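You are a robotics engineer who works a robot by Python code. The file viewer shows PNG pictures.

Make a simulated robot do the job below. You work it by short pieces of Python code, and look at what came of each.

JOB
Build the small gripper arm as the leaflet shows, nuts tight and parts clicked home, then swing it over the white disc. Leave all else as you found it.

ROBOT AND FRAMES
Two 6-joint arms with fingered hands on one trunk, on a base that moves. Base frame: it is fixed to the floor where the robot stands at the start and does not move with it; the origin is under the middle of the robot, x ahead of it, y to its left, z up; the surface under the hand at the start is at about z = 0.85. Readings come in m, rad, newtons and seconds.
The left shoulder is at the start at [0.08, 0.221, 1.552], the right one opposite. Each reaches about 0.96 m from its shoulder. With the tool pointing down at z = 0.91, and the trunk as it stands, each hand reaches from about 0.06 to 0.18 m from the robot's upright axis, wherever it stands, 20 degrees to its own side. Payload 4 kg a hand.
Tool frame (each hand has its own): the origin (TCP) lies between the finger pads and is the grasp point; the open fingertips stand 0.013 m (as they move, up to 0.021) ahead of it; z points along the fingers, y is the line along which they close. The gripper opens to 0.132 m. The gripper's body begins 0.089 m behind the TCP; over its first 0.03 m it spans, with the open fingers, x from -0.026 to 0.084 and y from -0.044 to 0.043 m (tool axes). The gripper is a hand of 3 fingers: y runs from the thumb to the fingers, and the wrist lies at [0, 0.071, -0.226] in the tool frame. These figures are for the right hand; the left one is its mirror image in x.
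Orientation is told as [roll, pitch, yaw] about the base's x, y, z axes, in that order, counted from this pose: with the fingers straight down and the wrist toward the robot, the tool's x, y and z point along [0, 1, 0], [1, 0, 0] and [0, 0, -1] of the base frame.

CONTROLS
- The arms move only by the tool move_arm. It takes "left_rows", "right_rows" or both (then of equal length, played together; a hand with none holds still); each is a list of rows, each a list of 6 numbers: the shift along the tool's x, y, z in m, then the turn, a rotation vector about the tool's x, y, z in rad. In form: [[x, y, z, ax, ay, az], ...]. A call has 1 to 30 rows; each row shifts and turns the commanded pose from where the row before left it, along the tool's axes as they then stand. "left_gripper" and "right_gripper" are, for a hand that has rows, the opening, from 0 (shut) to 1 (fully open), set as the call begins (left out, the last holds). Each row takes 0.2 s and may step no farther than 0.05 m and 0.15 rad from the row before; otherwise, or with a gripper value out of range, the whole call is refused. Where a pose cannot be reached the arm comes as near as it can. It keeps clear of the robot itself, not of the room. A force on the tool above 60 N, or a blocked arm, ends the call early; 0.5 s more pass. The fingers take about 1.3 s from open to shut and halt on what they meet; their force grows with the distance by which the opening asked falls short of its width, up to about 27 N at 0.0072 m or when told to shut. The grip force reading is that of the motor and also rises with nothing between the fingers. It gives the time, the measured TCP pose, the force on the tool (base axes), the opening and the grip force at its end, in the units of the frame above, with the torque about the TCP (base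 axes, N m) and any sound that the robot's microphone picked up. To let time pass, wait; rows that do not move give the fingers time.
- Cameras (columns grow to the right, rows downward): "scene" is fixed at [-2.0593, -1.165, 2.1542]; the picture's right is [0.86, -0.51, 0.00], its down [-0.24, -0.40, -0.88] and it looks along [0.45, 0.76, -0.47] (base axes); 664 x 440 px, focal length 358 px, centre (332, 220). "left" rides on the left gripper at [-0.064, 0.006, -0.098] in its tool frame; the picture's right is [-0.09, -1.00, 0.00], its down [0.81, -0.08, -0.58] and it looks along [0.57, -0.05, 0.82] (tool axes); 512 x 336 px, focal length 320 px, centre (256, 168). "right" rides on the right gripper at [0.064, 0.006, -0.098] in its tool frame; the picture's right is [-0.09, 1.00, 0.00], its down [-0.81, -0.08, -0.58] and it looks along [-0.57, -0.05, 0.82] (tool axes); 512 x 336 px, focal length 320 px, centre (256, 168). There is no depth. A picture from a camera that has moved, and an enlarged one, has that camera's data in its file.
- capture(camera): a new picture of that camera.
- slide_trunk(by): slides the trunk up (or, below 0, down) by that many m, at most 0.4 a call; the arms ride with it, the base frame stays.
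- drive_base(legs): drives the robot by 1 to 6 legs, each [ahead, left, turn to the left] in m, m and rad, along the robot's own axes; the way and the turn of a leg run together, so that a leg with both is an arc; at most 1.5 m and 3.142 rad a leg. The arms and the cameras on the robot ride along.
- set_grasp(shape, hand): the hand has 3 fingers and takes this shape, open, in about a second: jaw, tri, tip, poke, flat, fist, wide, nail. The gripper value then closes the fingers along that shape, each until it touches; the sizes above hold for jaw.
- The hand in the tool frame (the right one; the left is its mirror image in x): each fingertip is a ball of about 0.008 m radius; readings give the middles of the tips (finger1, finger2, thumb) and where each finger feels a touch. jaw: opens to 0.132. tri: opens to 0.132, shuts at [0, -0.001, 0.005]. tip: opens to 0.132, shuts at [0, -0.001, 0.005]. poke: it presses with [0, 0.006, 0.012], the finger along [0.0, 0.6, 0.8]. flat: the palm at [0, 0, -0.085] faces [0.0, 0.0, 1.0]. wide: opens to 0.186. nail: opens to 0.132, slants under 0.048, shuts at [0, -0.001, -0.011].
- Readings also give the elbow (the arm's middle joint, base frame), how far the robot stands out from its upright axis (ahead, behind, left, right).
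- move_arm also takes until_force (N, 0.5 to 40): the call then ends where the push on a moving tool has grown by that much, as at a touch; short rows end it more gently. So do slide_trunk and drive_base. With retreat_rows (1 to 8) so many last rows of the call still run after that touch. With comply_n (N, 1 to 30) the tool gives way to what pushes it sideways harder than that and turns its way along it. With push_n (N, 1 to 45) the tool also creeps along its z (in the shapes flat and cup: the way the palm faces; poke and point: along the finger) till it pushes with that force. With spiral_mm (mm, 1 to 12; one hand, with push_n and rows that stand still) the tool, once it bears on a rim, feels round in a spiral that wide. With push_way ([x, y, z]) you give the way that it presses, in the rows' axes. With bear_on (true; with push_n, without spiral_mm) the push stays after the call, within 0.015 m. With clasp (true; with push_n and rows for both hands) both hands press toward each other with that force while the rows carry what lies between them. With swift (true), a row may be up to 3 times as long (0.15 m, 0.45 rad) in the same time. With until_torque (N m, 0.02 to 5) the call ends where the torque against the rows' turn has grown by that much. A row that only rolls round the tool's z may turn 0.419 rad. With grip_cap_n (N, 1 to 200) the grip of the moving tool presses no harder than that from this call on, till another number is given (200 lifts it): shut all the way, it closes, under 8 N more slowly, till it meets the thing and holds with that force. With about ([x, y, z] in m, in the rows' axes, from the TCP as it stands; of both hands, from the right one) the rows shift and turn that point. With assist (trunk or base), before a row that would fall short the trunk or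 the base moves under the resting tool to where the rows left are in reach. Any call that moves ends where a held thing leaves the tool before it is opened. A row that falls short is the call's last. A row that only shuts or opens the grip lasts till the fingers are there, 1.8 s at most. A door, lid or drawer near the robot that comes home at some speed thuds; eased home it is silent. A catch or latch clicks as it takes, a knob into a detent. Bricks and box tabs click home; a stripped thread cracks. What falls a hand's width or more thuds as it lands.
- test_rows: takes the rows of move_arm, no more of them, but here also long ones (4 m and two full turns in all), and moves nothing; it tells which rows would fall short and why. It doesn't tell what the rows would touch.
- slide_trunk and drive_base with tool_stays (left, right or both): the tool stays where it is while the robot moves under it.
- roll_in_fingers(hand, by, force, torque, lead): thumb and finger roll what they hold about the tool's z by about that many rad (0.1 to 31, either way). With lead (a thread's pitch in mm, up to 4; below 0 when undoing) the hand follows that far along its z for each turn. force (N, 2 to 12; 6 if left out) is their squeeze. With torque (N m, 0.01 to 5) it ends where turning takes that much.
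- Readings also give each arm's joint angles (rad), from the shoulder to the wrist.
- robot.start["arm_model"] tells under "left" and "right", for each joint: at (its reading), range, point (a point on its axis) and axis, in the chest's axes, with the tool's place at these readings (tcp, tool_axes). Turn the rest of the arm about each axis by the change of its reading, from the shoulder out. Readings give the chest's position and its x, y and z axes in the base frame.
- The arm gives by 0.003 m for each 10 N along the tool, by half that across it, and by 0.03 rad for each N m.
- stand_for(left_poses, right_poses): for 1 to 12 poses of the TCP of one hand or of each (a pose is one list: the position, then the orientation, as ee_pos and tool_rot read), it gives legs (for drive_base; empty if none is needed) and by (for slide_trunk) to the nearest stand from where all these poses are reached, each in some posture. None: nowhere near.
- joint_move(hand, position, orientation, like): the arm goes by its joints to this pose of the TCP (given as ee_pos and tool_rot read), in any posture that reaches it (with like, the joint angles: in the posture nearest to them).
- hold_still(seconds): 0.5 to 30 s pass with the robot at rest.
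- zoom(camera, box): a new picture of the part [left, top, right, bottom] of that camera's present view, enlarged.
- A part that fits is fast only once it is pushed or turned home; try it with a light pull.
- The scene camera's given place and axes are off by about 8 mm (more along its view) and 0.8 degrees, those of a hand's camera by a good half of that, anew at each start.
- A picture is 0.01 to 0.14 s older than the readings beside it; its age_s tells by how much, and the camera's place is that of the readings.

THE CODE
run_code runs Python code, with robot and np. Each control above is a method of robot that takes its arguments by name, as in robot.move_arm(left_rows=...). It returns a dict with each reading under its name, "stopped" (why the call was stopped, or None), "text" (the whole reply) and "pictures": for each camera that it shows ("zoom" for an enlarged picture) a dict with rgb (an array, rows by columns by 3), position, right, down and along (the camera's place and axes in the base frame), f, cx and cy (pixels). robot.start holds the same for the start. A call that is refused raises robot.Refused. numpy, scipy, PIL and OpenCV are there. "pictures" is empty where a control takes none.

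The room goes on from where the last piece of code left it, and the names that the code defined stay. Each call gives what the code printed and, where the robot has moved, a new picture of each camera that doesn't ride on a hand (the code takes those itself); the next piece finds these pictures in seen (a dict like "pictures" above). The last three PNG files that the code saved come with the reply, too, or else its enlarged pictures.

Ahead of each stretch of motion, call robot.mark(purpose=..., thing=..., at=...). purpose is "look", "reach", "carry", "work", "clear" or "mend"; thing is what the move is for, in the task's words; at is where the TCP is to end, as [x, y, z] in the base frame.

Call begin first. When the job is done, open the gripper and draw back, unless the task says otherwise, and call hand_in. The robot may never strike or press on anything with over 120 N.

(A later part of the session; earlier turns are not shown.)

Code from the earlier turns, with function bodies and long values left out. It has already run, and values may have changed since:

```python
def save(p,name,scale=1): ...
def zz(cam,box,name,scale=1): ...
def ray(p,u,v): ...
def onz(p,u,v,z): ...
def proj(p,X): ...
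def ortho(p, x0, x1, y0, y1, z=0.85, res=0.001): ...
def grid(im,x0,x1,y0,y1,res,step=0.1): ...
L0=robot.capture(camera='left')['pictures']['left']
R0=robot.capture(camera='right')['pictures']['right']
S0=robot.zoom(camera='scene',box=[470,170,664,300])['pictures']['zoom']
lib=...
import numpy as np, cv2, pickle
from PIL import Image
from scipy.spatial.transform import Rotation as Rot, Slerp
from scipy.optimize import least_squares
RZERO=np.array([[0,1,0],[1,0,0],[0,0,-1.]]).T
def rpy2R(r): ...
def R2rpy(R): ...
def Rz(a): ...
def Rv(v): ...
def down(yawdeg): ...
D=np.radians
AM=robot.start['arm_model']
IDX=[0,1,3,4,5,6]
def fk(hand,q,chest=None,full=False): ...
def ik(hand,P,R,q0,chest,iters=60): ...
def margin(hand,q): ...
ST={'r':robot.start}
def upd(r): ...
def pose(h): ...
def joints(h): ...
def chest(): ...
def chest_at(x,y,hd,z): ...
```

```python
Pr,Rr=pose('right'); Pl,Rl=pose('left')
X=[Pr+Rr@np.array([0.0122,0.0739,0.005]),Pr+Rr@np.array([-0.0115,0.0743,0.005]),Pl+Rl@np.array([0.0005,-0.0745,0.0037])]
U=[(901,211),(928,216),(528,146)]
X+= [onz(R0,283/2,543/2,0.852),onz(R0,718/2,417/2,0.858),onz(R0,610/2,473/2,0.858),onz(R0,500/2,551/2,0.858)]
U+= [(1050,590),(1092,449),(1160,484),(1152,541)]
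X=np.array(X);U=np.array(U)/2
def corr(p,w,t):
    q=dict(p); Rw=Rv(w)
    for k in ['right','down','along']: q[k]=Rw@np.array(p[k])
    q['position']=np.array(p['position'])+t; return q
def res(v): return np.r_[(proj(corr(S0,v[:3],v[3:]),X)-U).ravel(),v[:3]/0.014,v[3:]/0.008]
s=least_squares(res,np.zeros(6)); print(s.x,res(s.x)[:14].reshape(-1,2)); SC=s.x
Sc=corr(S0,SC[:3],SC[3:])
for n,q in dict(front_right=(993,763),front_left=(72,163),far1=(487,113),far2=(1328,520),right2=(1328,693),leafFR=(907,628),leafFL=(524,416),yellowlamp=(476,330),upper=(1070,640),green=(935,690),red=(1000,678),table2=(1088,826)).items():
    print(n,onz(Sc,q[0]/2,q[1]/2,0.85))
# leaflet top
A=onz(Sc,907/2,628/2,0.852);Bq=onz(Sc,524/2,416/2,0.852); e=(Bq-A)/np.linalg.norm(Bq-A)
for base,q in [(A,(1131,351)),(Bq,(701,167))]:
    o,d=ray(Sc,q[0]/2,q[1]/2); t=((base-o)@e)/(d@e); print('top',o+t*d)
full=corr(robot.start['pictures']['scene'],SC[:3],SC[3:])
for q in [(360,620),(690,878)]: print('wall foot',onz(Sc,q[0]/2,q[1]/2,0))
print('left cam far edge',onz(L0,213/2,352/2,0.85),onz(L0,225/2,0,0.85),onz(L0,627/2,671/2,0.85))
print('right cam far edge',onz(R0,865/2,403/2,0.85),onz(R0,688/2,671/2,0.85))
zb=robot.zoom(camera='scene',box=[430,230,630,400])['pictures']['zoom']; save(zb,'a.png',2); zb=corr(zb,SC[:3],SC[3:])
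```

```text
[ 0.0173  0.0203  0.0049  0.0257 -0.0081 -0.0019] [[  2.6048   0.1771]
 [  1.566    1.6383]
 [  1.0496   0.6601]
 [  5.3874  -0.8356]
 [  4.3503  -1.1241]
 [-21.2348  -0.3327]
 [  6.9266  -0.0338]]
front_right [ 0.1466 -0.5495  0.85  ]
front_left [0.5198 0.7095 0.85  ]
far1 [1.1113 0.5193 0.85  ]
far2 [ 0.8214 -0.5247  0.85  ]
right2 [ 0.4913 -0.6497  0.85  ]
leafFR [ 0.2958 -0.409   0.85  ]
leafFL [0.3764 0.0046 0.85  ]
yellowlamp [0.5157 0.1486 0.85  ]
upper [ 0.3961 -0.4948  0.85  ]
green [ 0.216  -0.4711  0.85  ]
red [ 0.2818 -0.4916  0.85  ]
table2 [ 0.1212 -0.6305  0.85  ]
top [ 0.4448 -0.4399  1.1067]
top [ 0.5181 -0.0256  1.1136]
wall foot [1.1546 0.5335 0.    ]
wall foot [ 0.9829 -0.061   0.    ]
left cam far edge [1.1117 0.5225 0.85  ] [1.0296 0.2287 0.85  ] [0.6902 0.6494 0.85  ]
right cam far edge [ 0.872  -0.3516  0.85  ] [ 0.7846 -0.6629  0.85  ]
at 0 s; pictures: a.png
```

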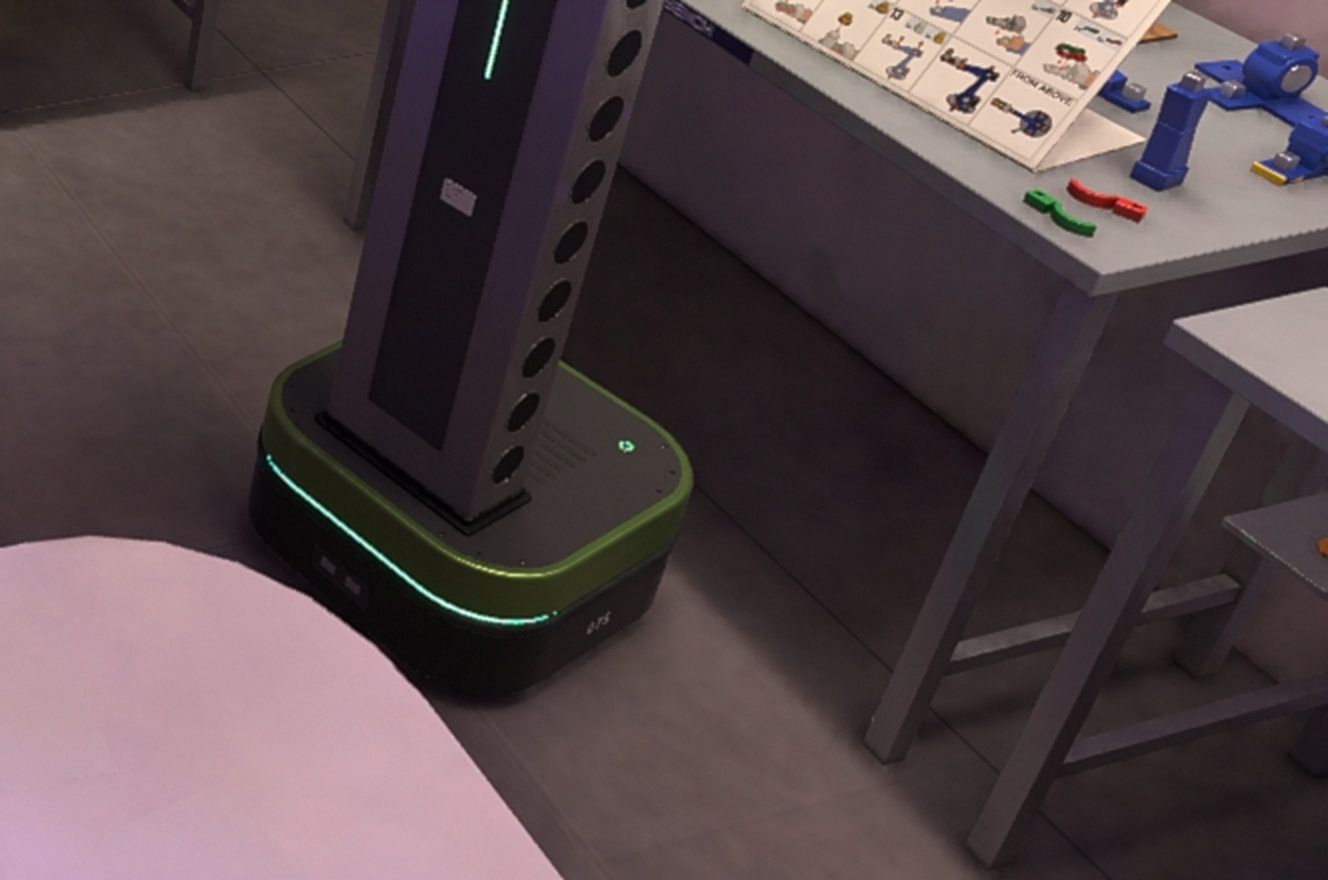

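```python
U[5]=np.array([1116,497])/2
s=least_squares(res,np.zeros(6)); print(s.x,res(s.x)[:14].reshape(-1,2)); 
zb0=corr(zb,-SC[:3],-SC[3:]); SC=s.x; zb=corr(zb0,SC[:3],SC[3:])
Sc=corr(S0,SC[:3],SC[3:])
for n,q in dict(front_right=(993,763),front_left=(72,163),far1=(487,113),far2=(1328,520),right2=(1328,693),leafFR=(907,628),leafFL=(524,416),yellowlamp=(476,330),upper=(1070,640),green=(935,690),red=(1000,678),table2=(1088,826)).items():
    print(n,onz(Sc,q[0]/2,q[1]/2,0.85))
A=onz(Sc,907/2,628/2,0.852);Bq=onz(Sc,524/2,416/2,0.852); e=(Bq-A)/np.linalg.norm(Bq-A)
for base,q in [(A,(1131,351)),(Bq,(701,167))]:
    o,d=ray(Sc,q[0]/2,q[1]/2); t=((base-o)@e)/(d@e); print('top',o+t*d)
for n,q in dict(wall1=(620,165),wall2=(1110,550),legR_inner=(865,742),legR=(888,763),legL=(358,228),leg2=(995,868)).items(): print(n,onz(zb,q[0]/2,q[1]/2,0))
for z in [0.25,0.28,0.3]:
    print(z,[onz(zb,q[0]/2,q[1]/2,z)[:2] for q in [(330,412),(472,522),(524,490),(692,480),(520,572)]])
```

```text
[ 0.0036  0.0123  0.0055  0.0109  0.0006 -0.0046] [[ 1.0207  1.111 ]
 [-0.1308  2.7081]
 [ 0.618  -0.6154]
 [ 0.7087  0.0279]
 [-0.0335  0.4804]
 [-3.8147 -5.2554]
 [ 1.9236  1.6189]]
front_right [ 0.153 -0.554  0.85 ]
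front_left [0.4994 0.6912 0.85  ]
far1 [1.1053 0.512  0.85  ]
far2 [ 0.8425 -0.5261  0.85  ]
right2 [ 0.5077 -0.6528  0.85  ]
leafFR [ 0.3015 -0.4131  0.85  ]
leafFL [ 0.3729 -0.0021  0.85  ]
yellowlamp [0.5106 0.1413 0.85  ]
upper [ 0.4061 -0.4982  0.85  ]
green [ 0.2217 -0.4755  0.85  ]
red [ 0.2894 -0.4955  0.85  ]
table2 [ 0.129  -0.6351  0.85  ]
top [ 0.4492 -0.4405  1.1094]
top [ 0.5123 -0.0288  1.1154]
wall1 [1.156  0.5091 0.    ]
wall2 [ 0.8749 -0.5035  0.    ]
legR_inner [ 0.218 -0.511  0.   ]
legR [ 0.2112 -0.5454  0.    ]
legL [0.5462 0.6335 0.    ]
leg2 [ 0.1708 -0.7008  0.    ]
0.25 [array([-0.1455,  0.1367]), array([-0.1498, -0.1137]), array([-0.0376, -0.1108]), array([ 0.1796, -0.2181]), array([-0.1702, -0.205 ])]
0.28 [array([-0.1755,  0.1162]), array([-0.1797, -0.1303]), array([-0.0693, -0.1275]), array([ 0.1444, -0.233 ]), array([-0.1999, -0.2202])]
0.3 [array([-0.1955,  0.1025]), array([-0.1997, -0.1414]), array([-0.0905, -0.1386]), array([ 0.121, -0.243]), array([-0.2196, -0.2303])]
at 0 s; pictures: none, as the robot has not moved
```

```python
import time
lib2 = r'''
SNAP={}
def snap(cam,name,k=3):
    base=robot.capture(camera=cam)['pictures'][cam]
    H,W=base['rgb'].shape[:2]; big=np.zeros((H*k,W*k,3),np.uint8)
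    for i in range(k):
        for j in range(k):
            z=robot.zoom(camera=cam,box=[j*W/k,i*H/k,(j+1)*W/k,(i+1)*H/k])['pictures']['zoom']
            f=z['f']; s=f/base['f']
            dx=base['cx']*k-z['cx']*k/s; dy=base['cy']*k-z['cy']*k/s
            Mx=np.array([[k/s,0,dx+0.5*(k/s-1)],[0,k/s,dy+0.5*(k/s-1)]])
            w=cv2.warpAffine(z['rgb'],Mx,(W*k,H*k),flags=cv2.INTER_CUBIC,borderMode=cv2.BORDER_REPLICATE)
            big[i*H:(i+1)*H,j*W:(j+1)*W]=w[i*H:(i+1)*H,j*W:(j+1)*W]
    p=dict(base); p.update(rgb=big,f=base['f']*k,cx=base['cx']*k,cy=base['cy']*k,cam=cam)
    if cam!='scene': p['P'],p['R']=pose(cam)
    SNAP[name]=p
    Image.fromarray(big).save(name+'.png')
    return p
def rows_from(P0,R0_,poses):
    rows=[]; P,R=P0,R0_
    for Pn,Rn in poses:
        rows.append([float(v) for v in np.r_[R.T@(Pn-P),Rot.from_matrix(R.T@Rn).as_rotvec()]]); P,R=Pn,Rn
    return rows
def dense(P0,R0_,wps,blend=0.03,n=400):
    # wps: list of (P,R); corners rounded. returns densely sampled poses
    Ps=[np.array(P0,float)]+[np.array(w[0],float) for w in wps]; Rs=[R0_]+[w[1] for w in wps]
    L=[max(np.linalg.norm(Ps[i+1]-Ps[i]),0.33*Rot.from_matrix(Rs[i].T@Rs[i+1]).magnitude(),1e-6) for i in range(len(Ps)-1)]
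    s=np.r_[0,np.cumsum(L)]; sl=Slerp(s,Rot.from_matrix(np.array(Rs))); Ps=np.array(Ps)
    t=np.linspace(0,s[-1],n)
    w=np.minimum(blend,np.minimum(t,s[-1]-t))
    ks=np.linspace(-1,1,9); out=[]
    for ti,wi in zip(t,w):
        tt=np.clip(ti+wi*ks,0,s[-1])
        P=np.array([np.interp(tt,s,Ps[:,j]).mean() for j in range(3)])
        out.append((P,sl(tt).mean().as_matrix()))
    return out
def sample(dn,step=0.045,ang=0.135,nrows=None):
    c=[0]
    for (a,A),(b,B_) in zip(dn[:-1],dn[1:]):
        c.append(c[-1]+max(np.linalg.norm(b-a)/step,Rot.from_matrix(A.T@B_).magnitude()/ang,1e-9))
    c=np.array(c); T=c[-1]
    if nrows is None:
        if T<=2: w=np.ones(int(np.ceil(T)))
        else:
            k=int(np.ceil(max(T-1.9,0))); w=np.r_[0.6,np.ones(k),0.85,0.45]
    else:
        w=np.ones(nrows)
    tt=np.cumsum(w)/w.sum()*T
    Ps=np.array([d[0] for d in dn]); sl=Slerp(c,Rot.from_matrix(np.array([d[1] for d in dn])))
    return [(np.array([np.interp(t,c,Ps[:,j]) for j in range(3)]),sl(min(t,T)).as_matrix()) for t in tt]
def plan(h,wps,blend=0.03,step=0.045,ang=0.135,start=None,nrows=None):
    P0,R0_=start if start is not None else pose(h)
    return sample(dense(P0,R0_,wps,blend,150),step,ang,nrows)
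def brief(r,hs=('right',)):
    upd(r)
    if r.get('stopped'): print('STOPPED:',r['stopped'])
    known=('clock','left_','right_','trunk travel','robot x','stands out','chest ')
    for ln in r['text'].split('\n'):
        if not ln.startswith(known): print('  >',ln)
    for h in hs:
        print(' t=%.1f'%r['clock'],h,'pos',r[h+'_ee_pos'],'rpy',np.round(np.degrees(r[h+'_tool_rot']),1),'F',r[h+'_ft_force'],'M',r[h+'_moment'],'w',r[h+'_width'],'gf',r[h+'_finger_force'])
        ex={k:v for k,v in r.items() if k.startswith(h+'_') and k[len(h)+1:] not in('ee_pos','tool_rot','ft_force','moment','width','finger_force','shape','fingertips','joint angles','elbow')}
        if ex: print('   ',ex)
    return r
def run(h,poses,grip=None,**kw):
    P0,R0_=pose(h); rows=rows_from(P0,R0_,poses); r=None
    for i in range(0,len(rows),30):
        a={h+'_rows':rows[i:i+30]}
        if grip is not None and i==0: a[h+'_gripper']=float(grip)
        r=robot.move_arm(**a,**kw); brief(r,(h,))
        if r['stopped']: break
    return r
def simq(h,poses,q0=None,ch=None):
    q=joints(h) if q0 is None else q0; ch=ch or chest(); out=[]
    for P,R in poses:
        q,e=ik(h,P+np.array([0,0,0.004])-ch[1][:,0]*0.004,R,q,ch); out.append((q.copy(),e))
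    return out
'''
open('lib2.py','w').write(lib2); exec(lib2)
t=time.time(); snap('right','R0'); print(time.time()-t); snap('left','L0')
Rl1=Rv([0,-0.60,0])@down(90); Pl1=np.array([0.70,0.08,1.25])
ps=plan('left',[(Pl1,Rl1)]); print(len(ps))
for q,e in simq('left',ps): print(q,round(e,4))
print(robot.test_rows(left_rows=rows_from(*pose('left'),ps))['text'])
```

```text
7.188060283660889
13
[ 0.0001  0.6323  0.      1.1212  0.0592 -1.9463  0.0776] 0.0
[-0.0022  0.6202  0.      1.1876  0.1571 -1.98    0.2197] 0.0
[-0.0054  0.6074  0.      1.2532  0.2543 -1.9986  0.3692] 0.0
[-0.0099  0.5941  0.      1.3181  0.3476 -2.0017  0.5233] 0.0
[-0.016   0.5803  0.      1.3824  0.4335 -1.9898  0.6789] 0.0
[-0.0241  0.5662  0.      1.4457  0.5087 -1.9638  0.8335] 0.0
[-0.0344  0.5523  0.      1.508   0.5704 -1.9255  0.9852] 0.0
[-0.0475  0.5388  0.      1.5688  0.6165 -1.8767  1.1332] 0.0
[-0.0637  0.5263  0.      1.6276  0.6455 -1.8197  1.2774] 0.0
[-0.0832  0.5152  0.      1.684   0.6568 -1.7569  1.4185] 0.0
[-0.1063  0.5062  0.      1.7372  0.6498 -1.6908  1.5576] 0.0
[-0.129   0.5006  0.      1.7795  0.6293 -1.6338  1.6752] 0.0
[-0.1422  0.4986  0.      1.8006  0.613  -1.6039  1.7376] 0.0
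every row is in reach
left fingertips at the last pose, as now bent (base frame): [[0.711, 0.154, 1.254], [0.691, 0.154, 1.24], [0.701, 0.005, 1.248]]
at 0 s; pictures: scene, R0.png, L0.png
```

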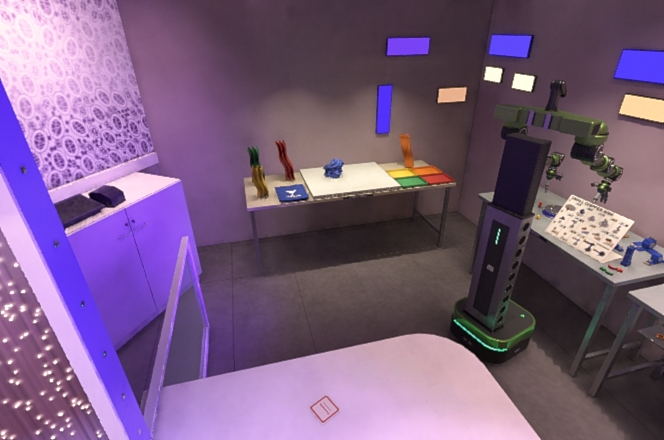

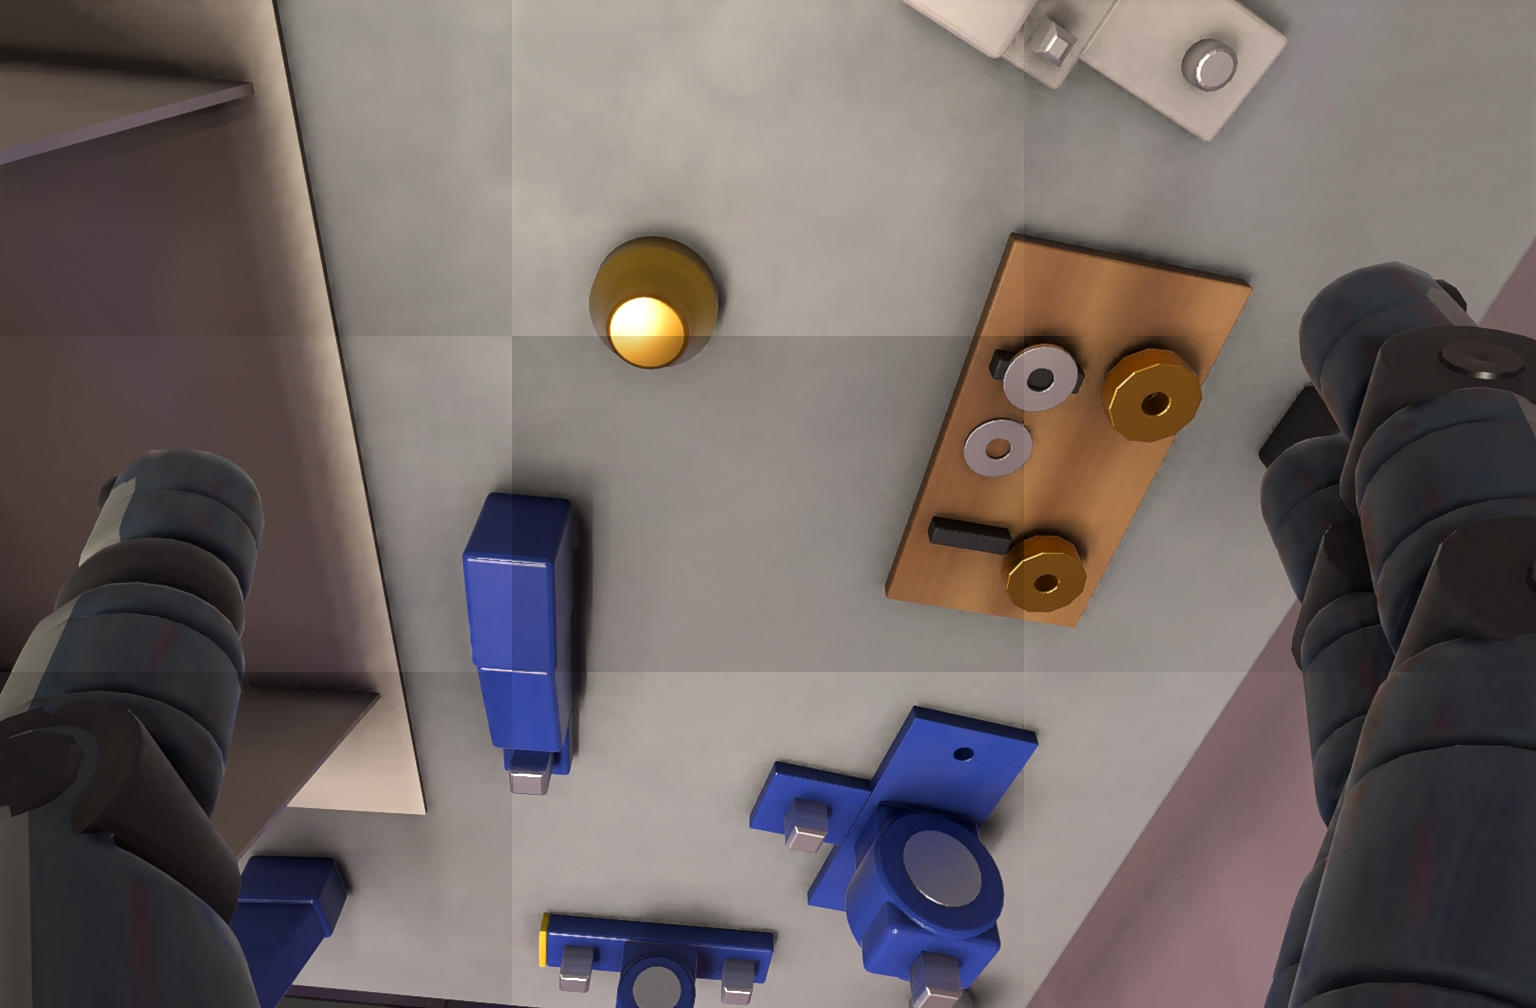

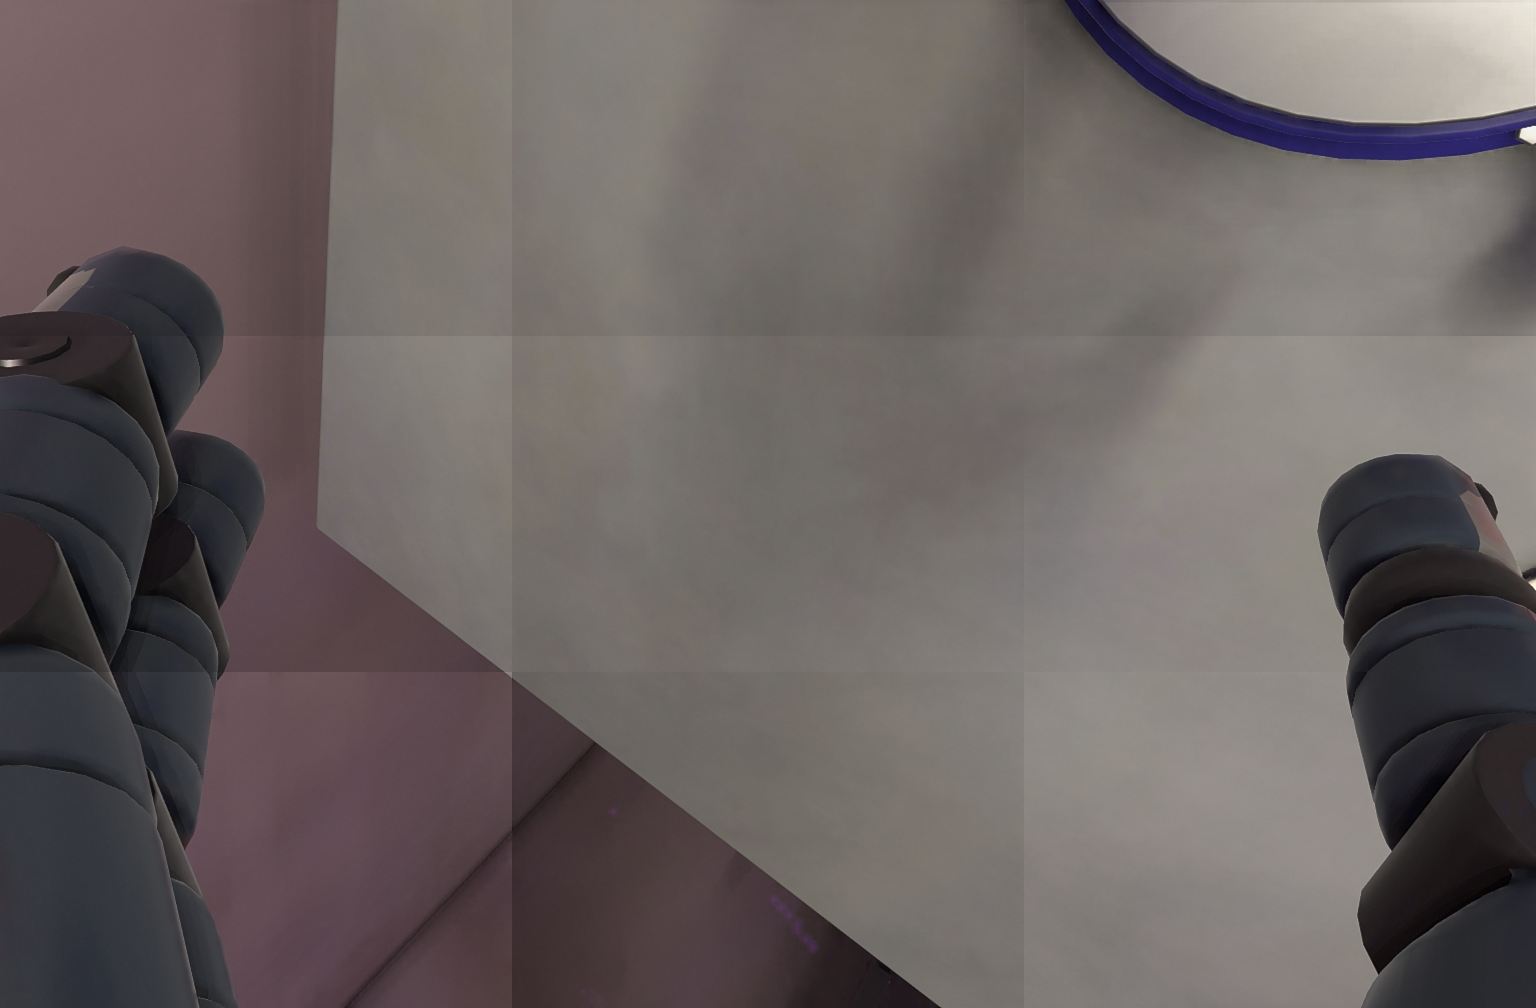

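```python
Pl1=np.array([0.72,0.13,1.25])
ps=plan('left',[(Pl1,Rl1)])
robot.mark(purpose='look',thing='turntable, white disc and the parts behind the leaflet',at=list(Pl1))
run('left',ps)
snap('left','L1')
```

```text
> left joints allow a turn about the tool's z of: [0.524, -1.222]
 t=4.0 left pos [0.7182, 0.1301, 1.2516] rpy [-34.5  -0.1  90.2] F [-0.4, 0.5, -0.3] M [0.0, 0.01, -0.01] w 0.132 gf 0.0
at 4 s; pictures: scene, L1.png
```

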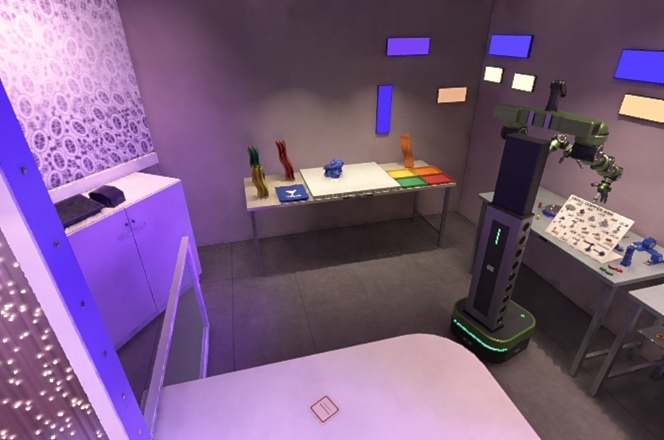

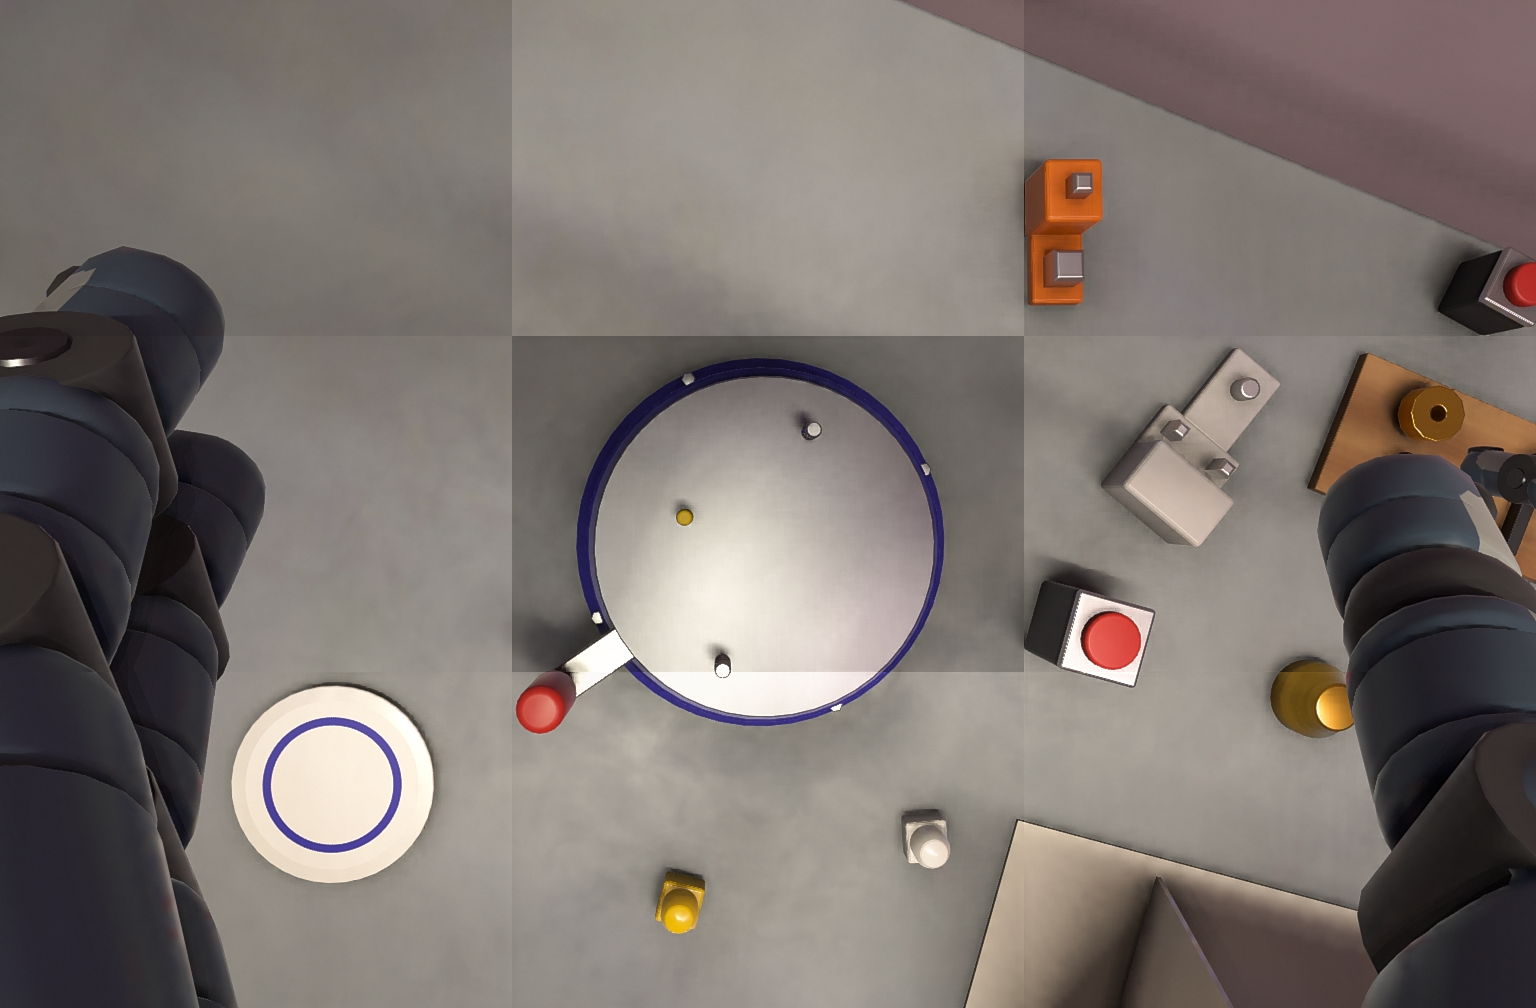

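```python
L1=SNAP['L1']
zL_tt=zz('left',[165,112,335,250],'a.png',2.5)
zL_b=zz('left',[330,45,470,235],'b.png',2.5)
B=(0.2,1.1,-0.75,0.55)
a=ortho(SNAP['R0'],*B); b=ortho(L1,*B); m=b.sum(-1)>0; m[:,750:]=False; a[m]=b[m]
Image.fromarray(grid(a,*B,0.001)).save('c.png')
for n,(u,v,z) in dict(base=(761,541,0.855),top=(765,546,0.885),stud1=(812,430,0.905),stud2=(723,670,0.905),pin=(684,517,0.9),handle=(540,709,0.93),disc=(332,784,0.855),ylamp=(679,915,0.88),wlamp=(932,850,0.88),motor=(1112,640,0.91)).items():
    print(n,onz(L1,u,v,z))
```

```text
base [0.6918 0.1109 0.855 ]
top [0.6909 0.1102 0.885 ]
stud1 [0.7497 0.0931 0.905 ]
stud2 [0.6307 0.1268 0.905 ]
pin [0.7027 0.1514 0.9   ]
handle [0.6119 0.2084 0.93  ]
disc [0.5474 0.3253 0.855 ]
ylamp [0.4997 0.1387 0.88  ]
wlamp [0.5406 0.0113 0.88  ]
motor [ 0.6594 -0.0612  0.91  ]
at 4 s; pictures: a.png, b.png, c.png
```

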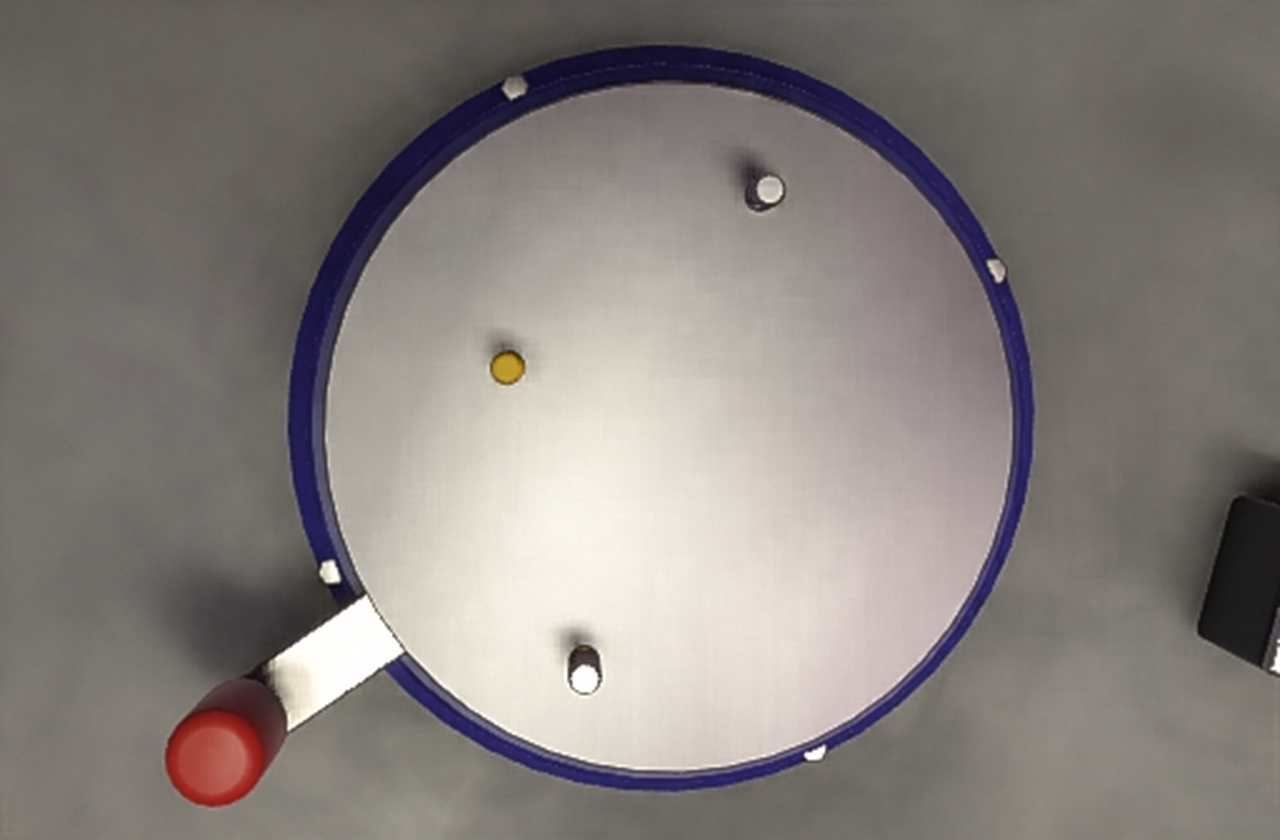

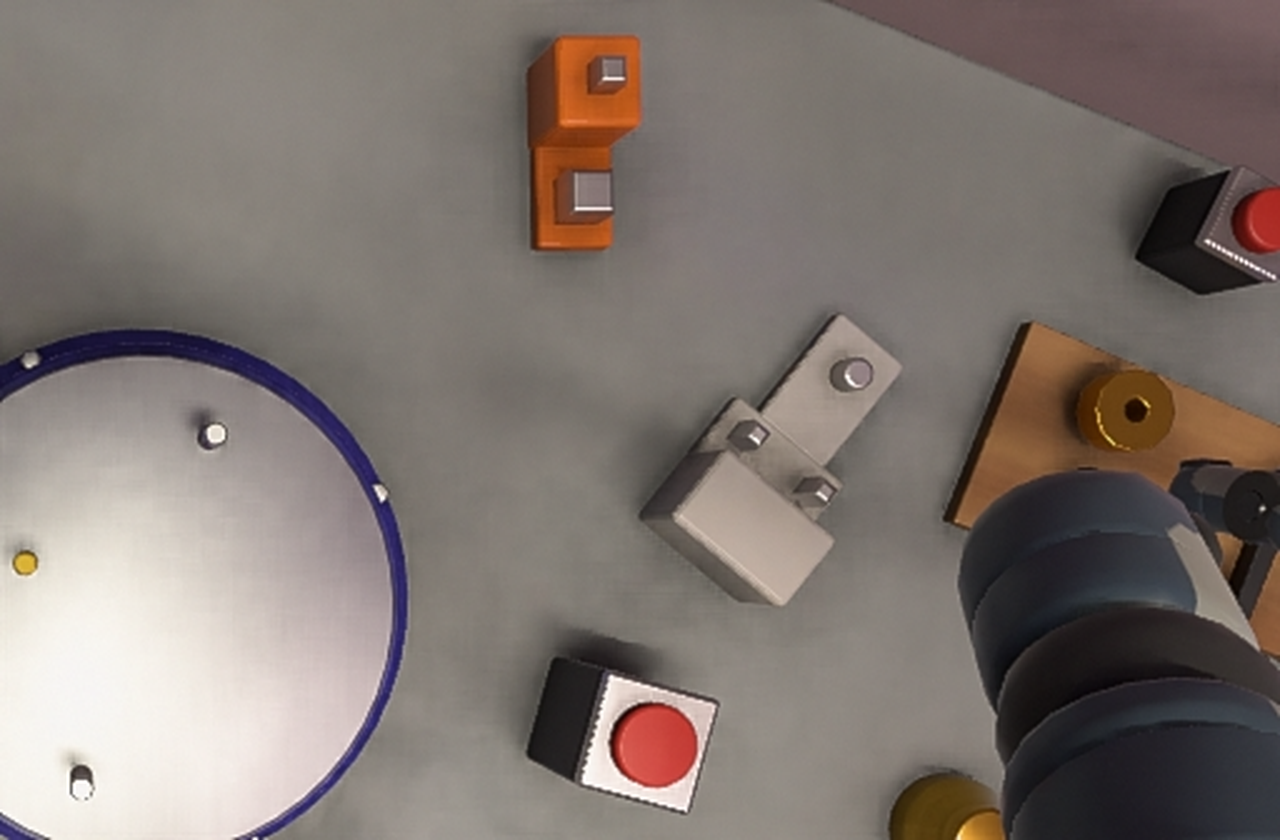

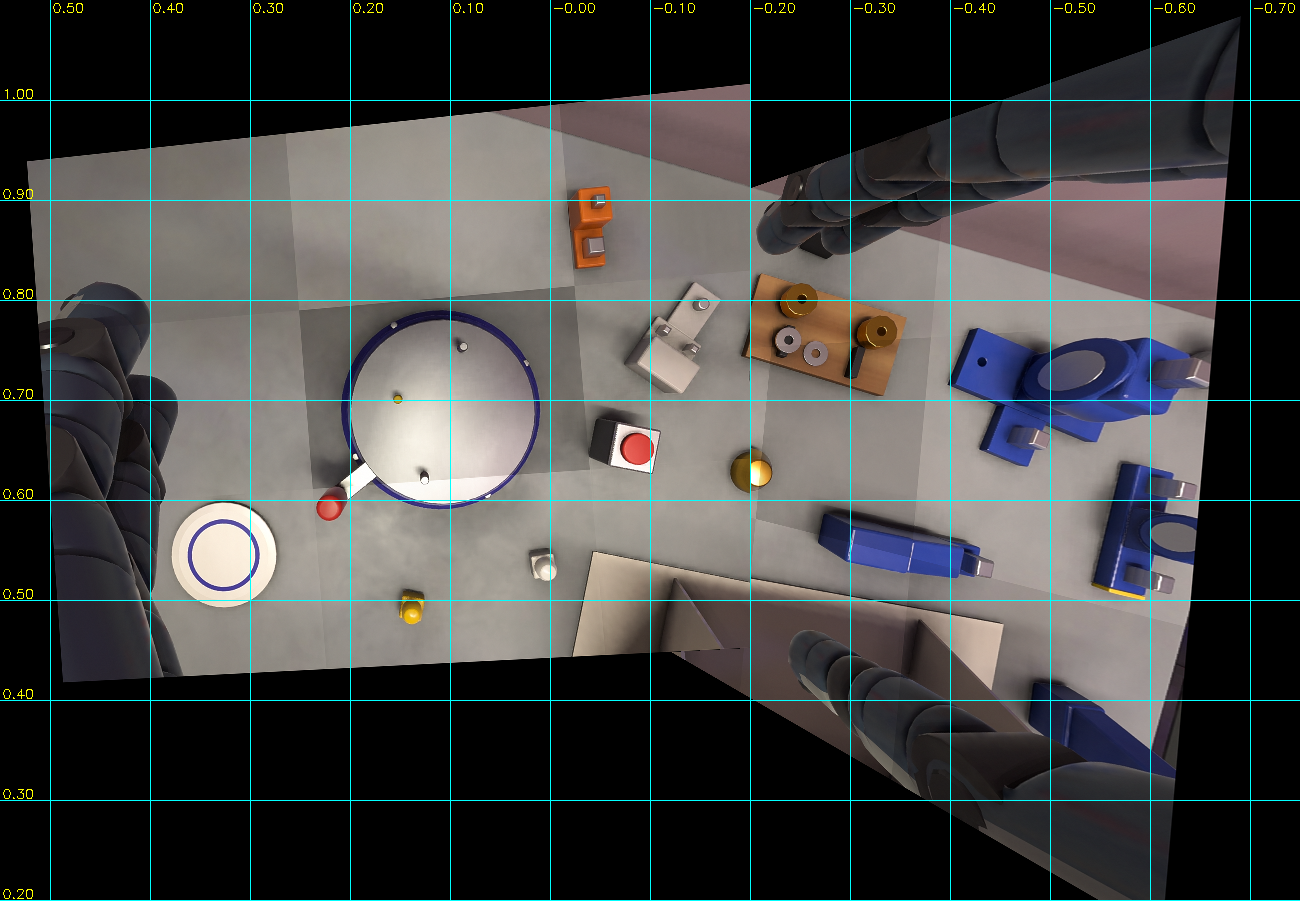

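```python
zh=zz('scene',[570,140,650,205],'a.png',2)
zu=zz('scene',[600,236,664,280],'b.png',2)
zt=zz('scene',[528,190,578,224],'c.png',2)
```

```text
at 4 s; pictures: a.png, b.png, c.png
```

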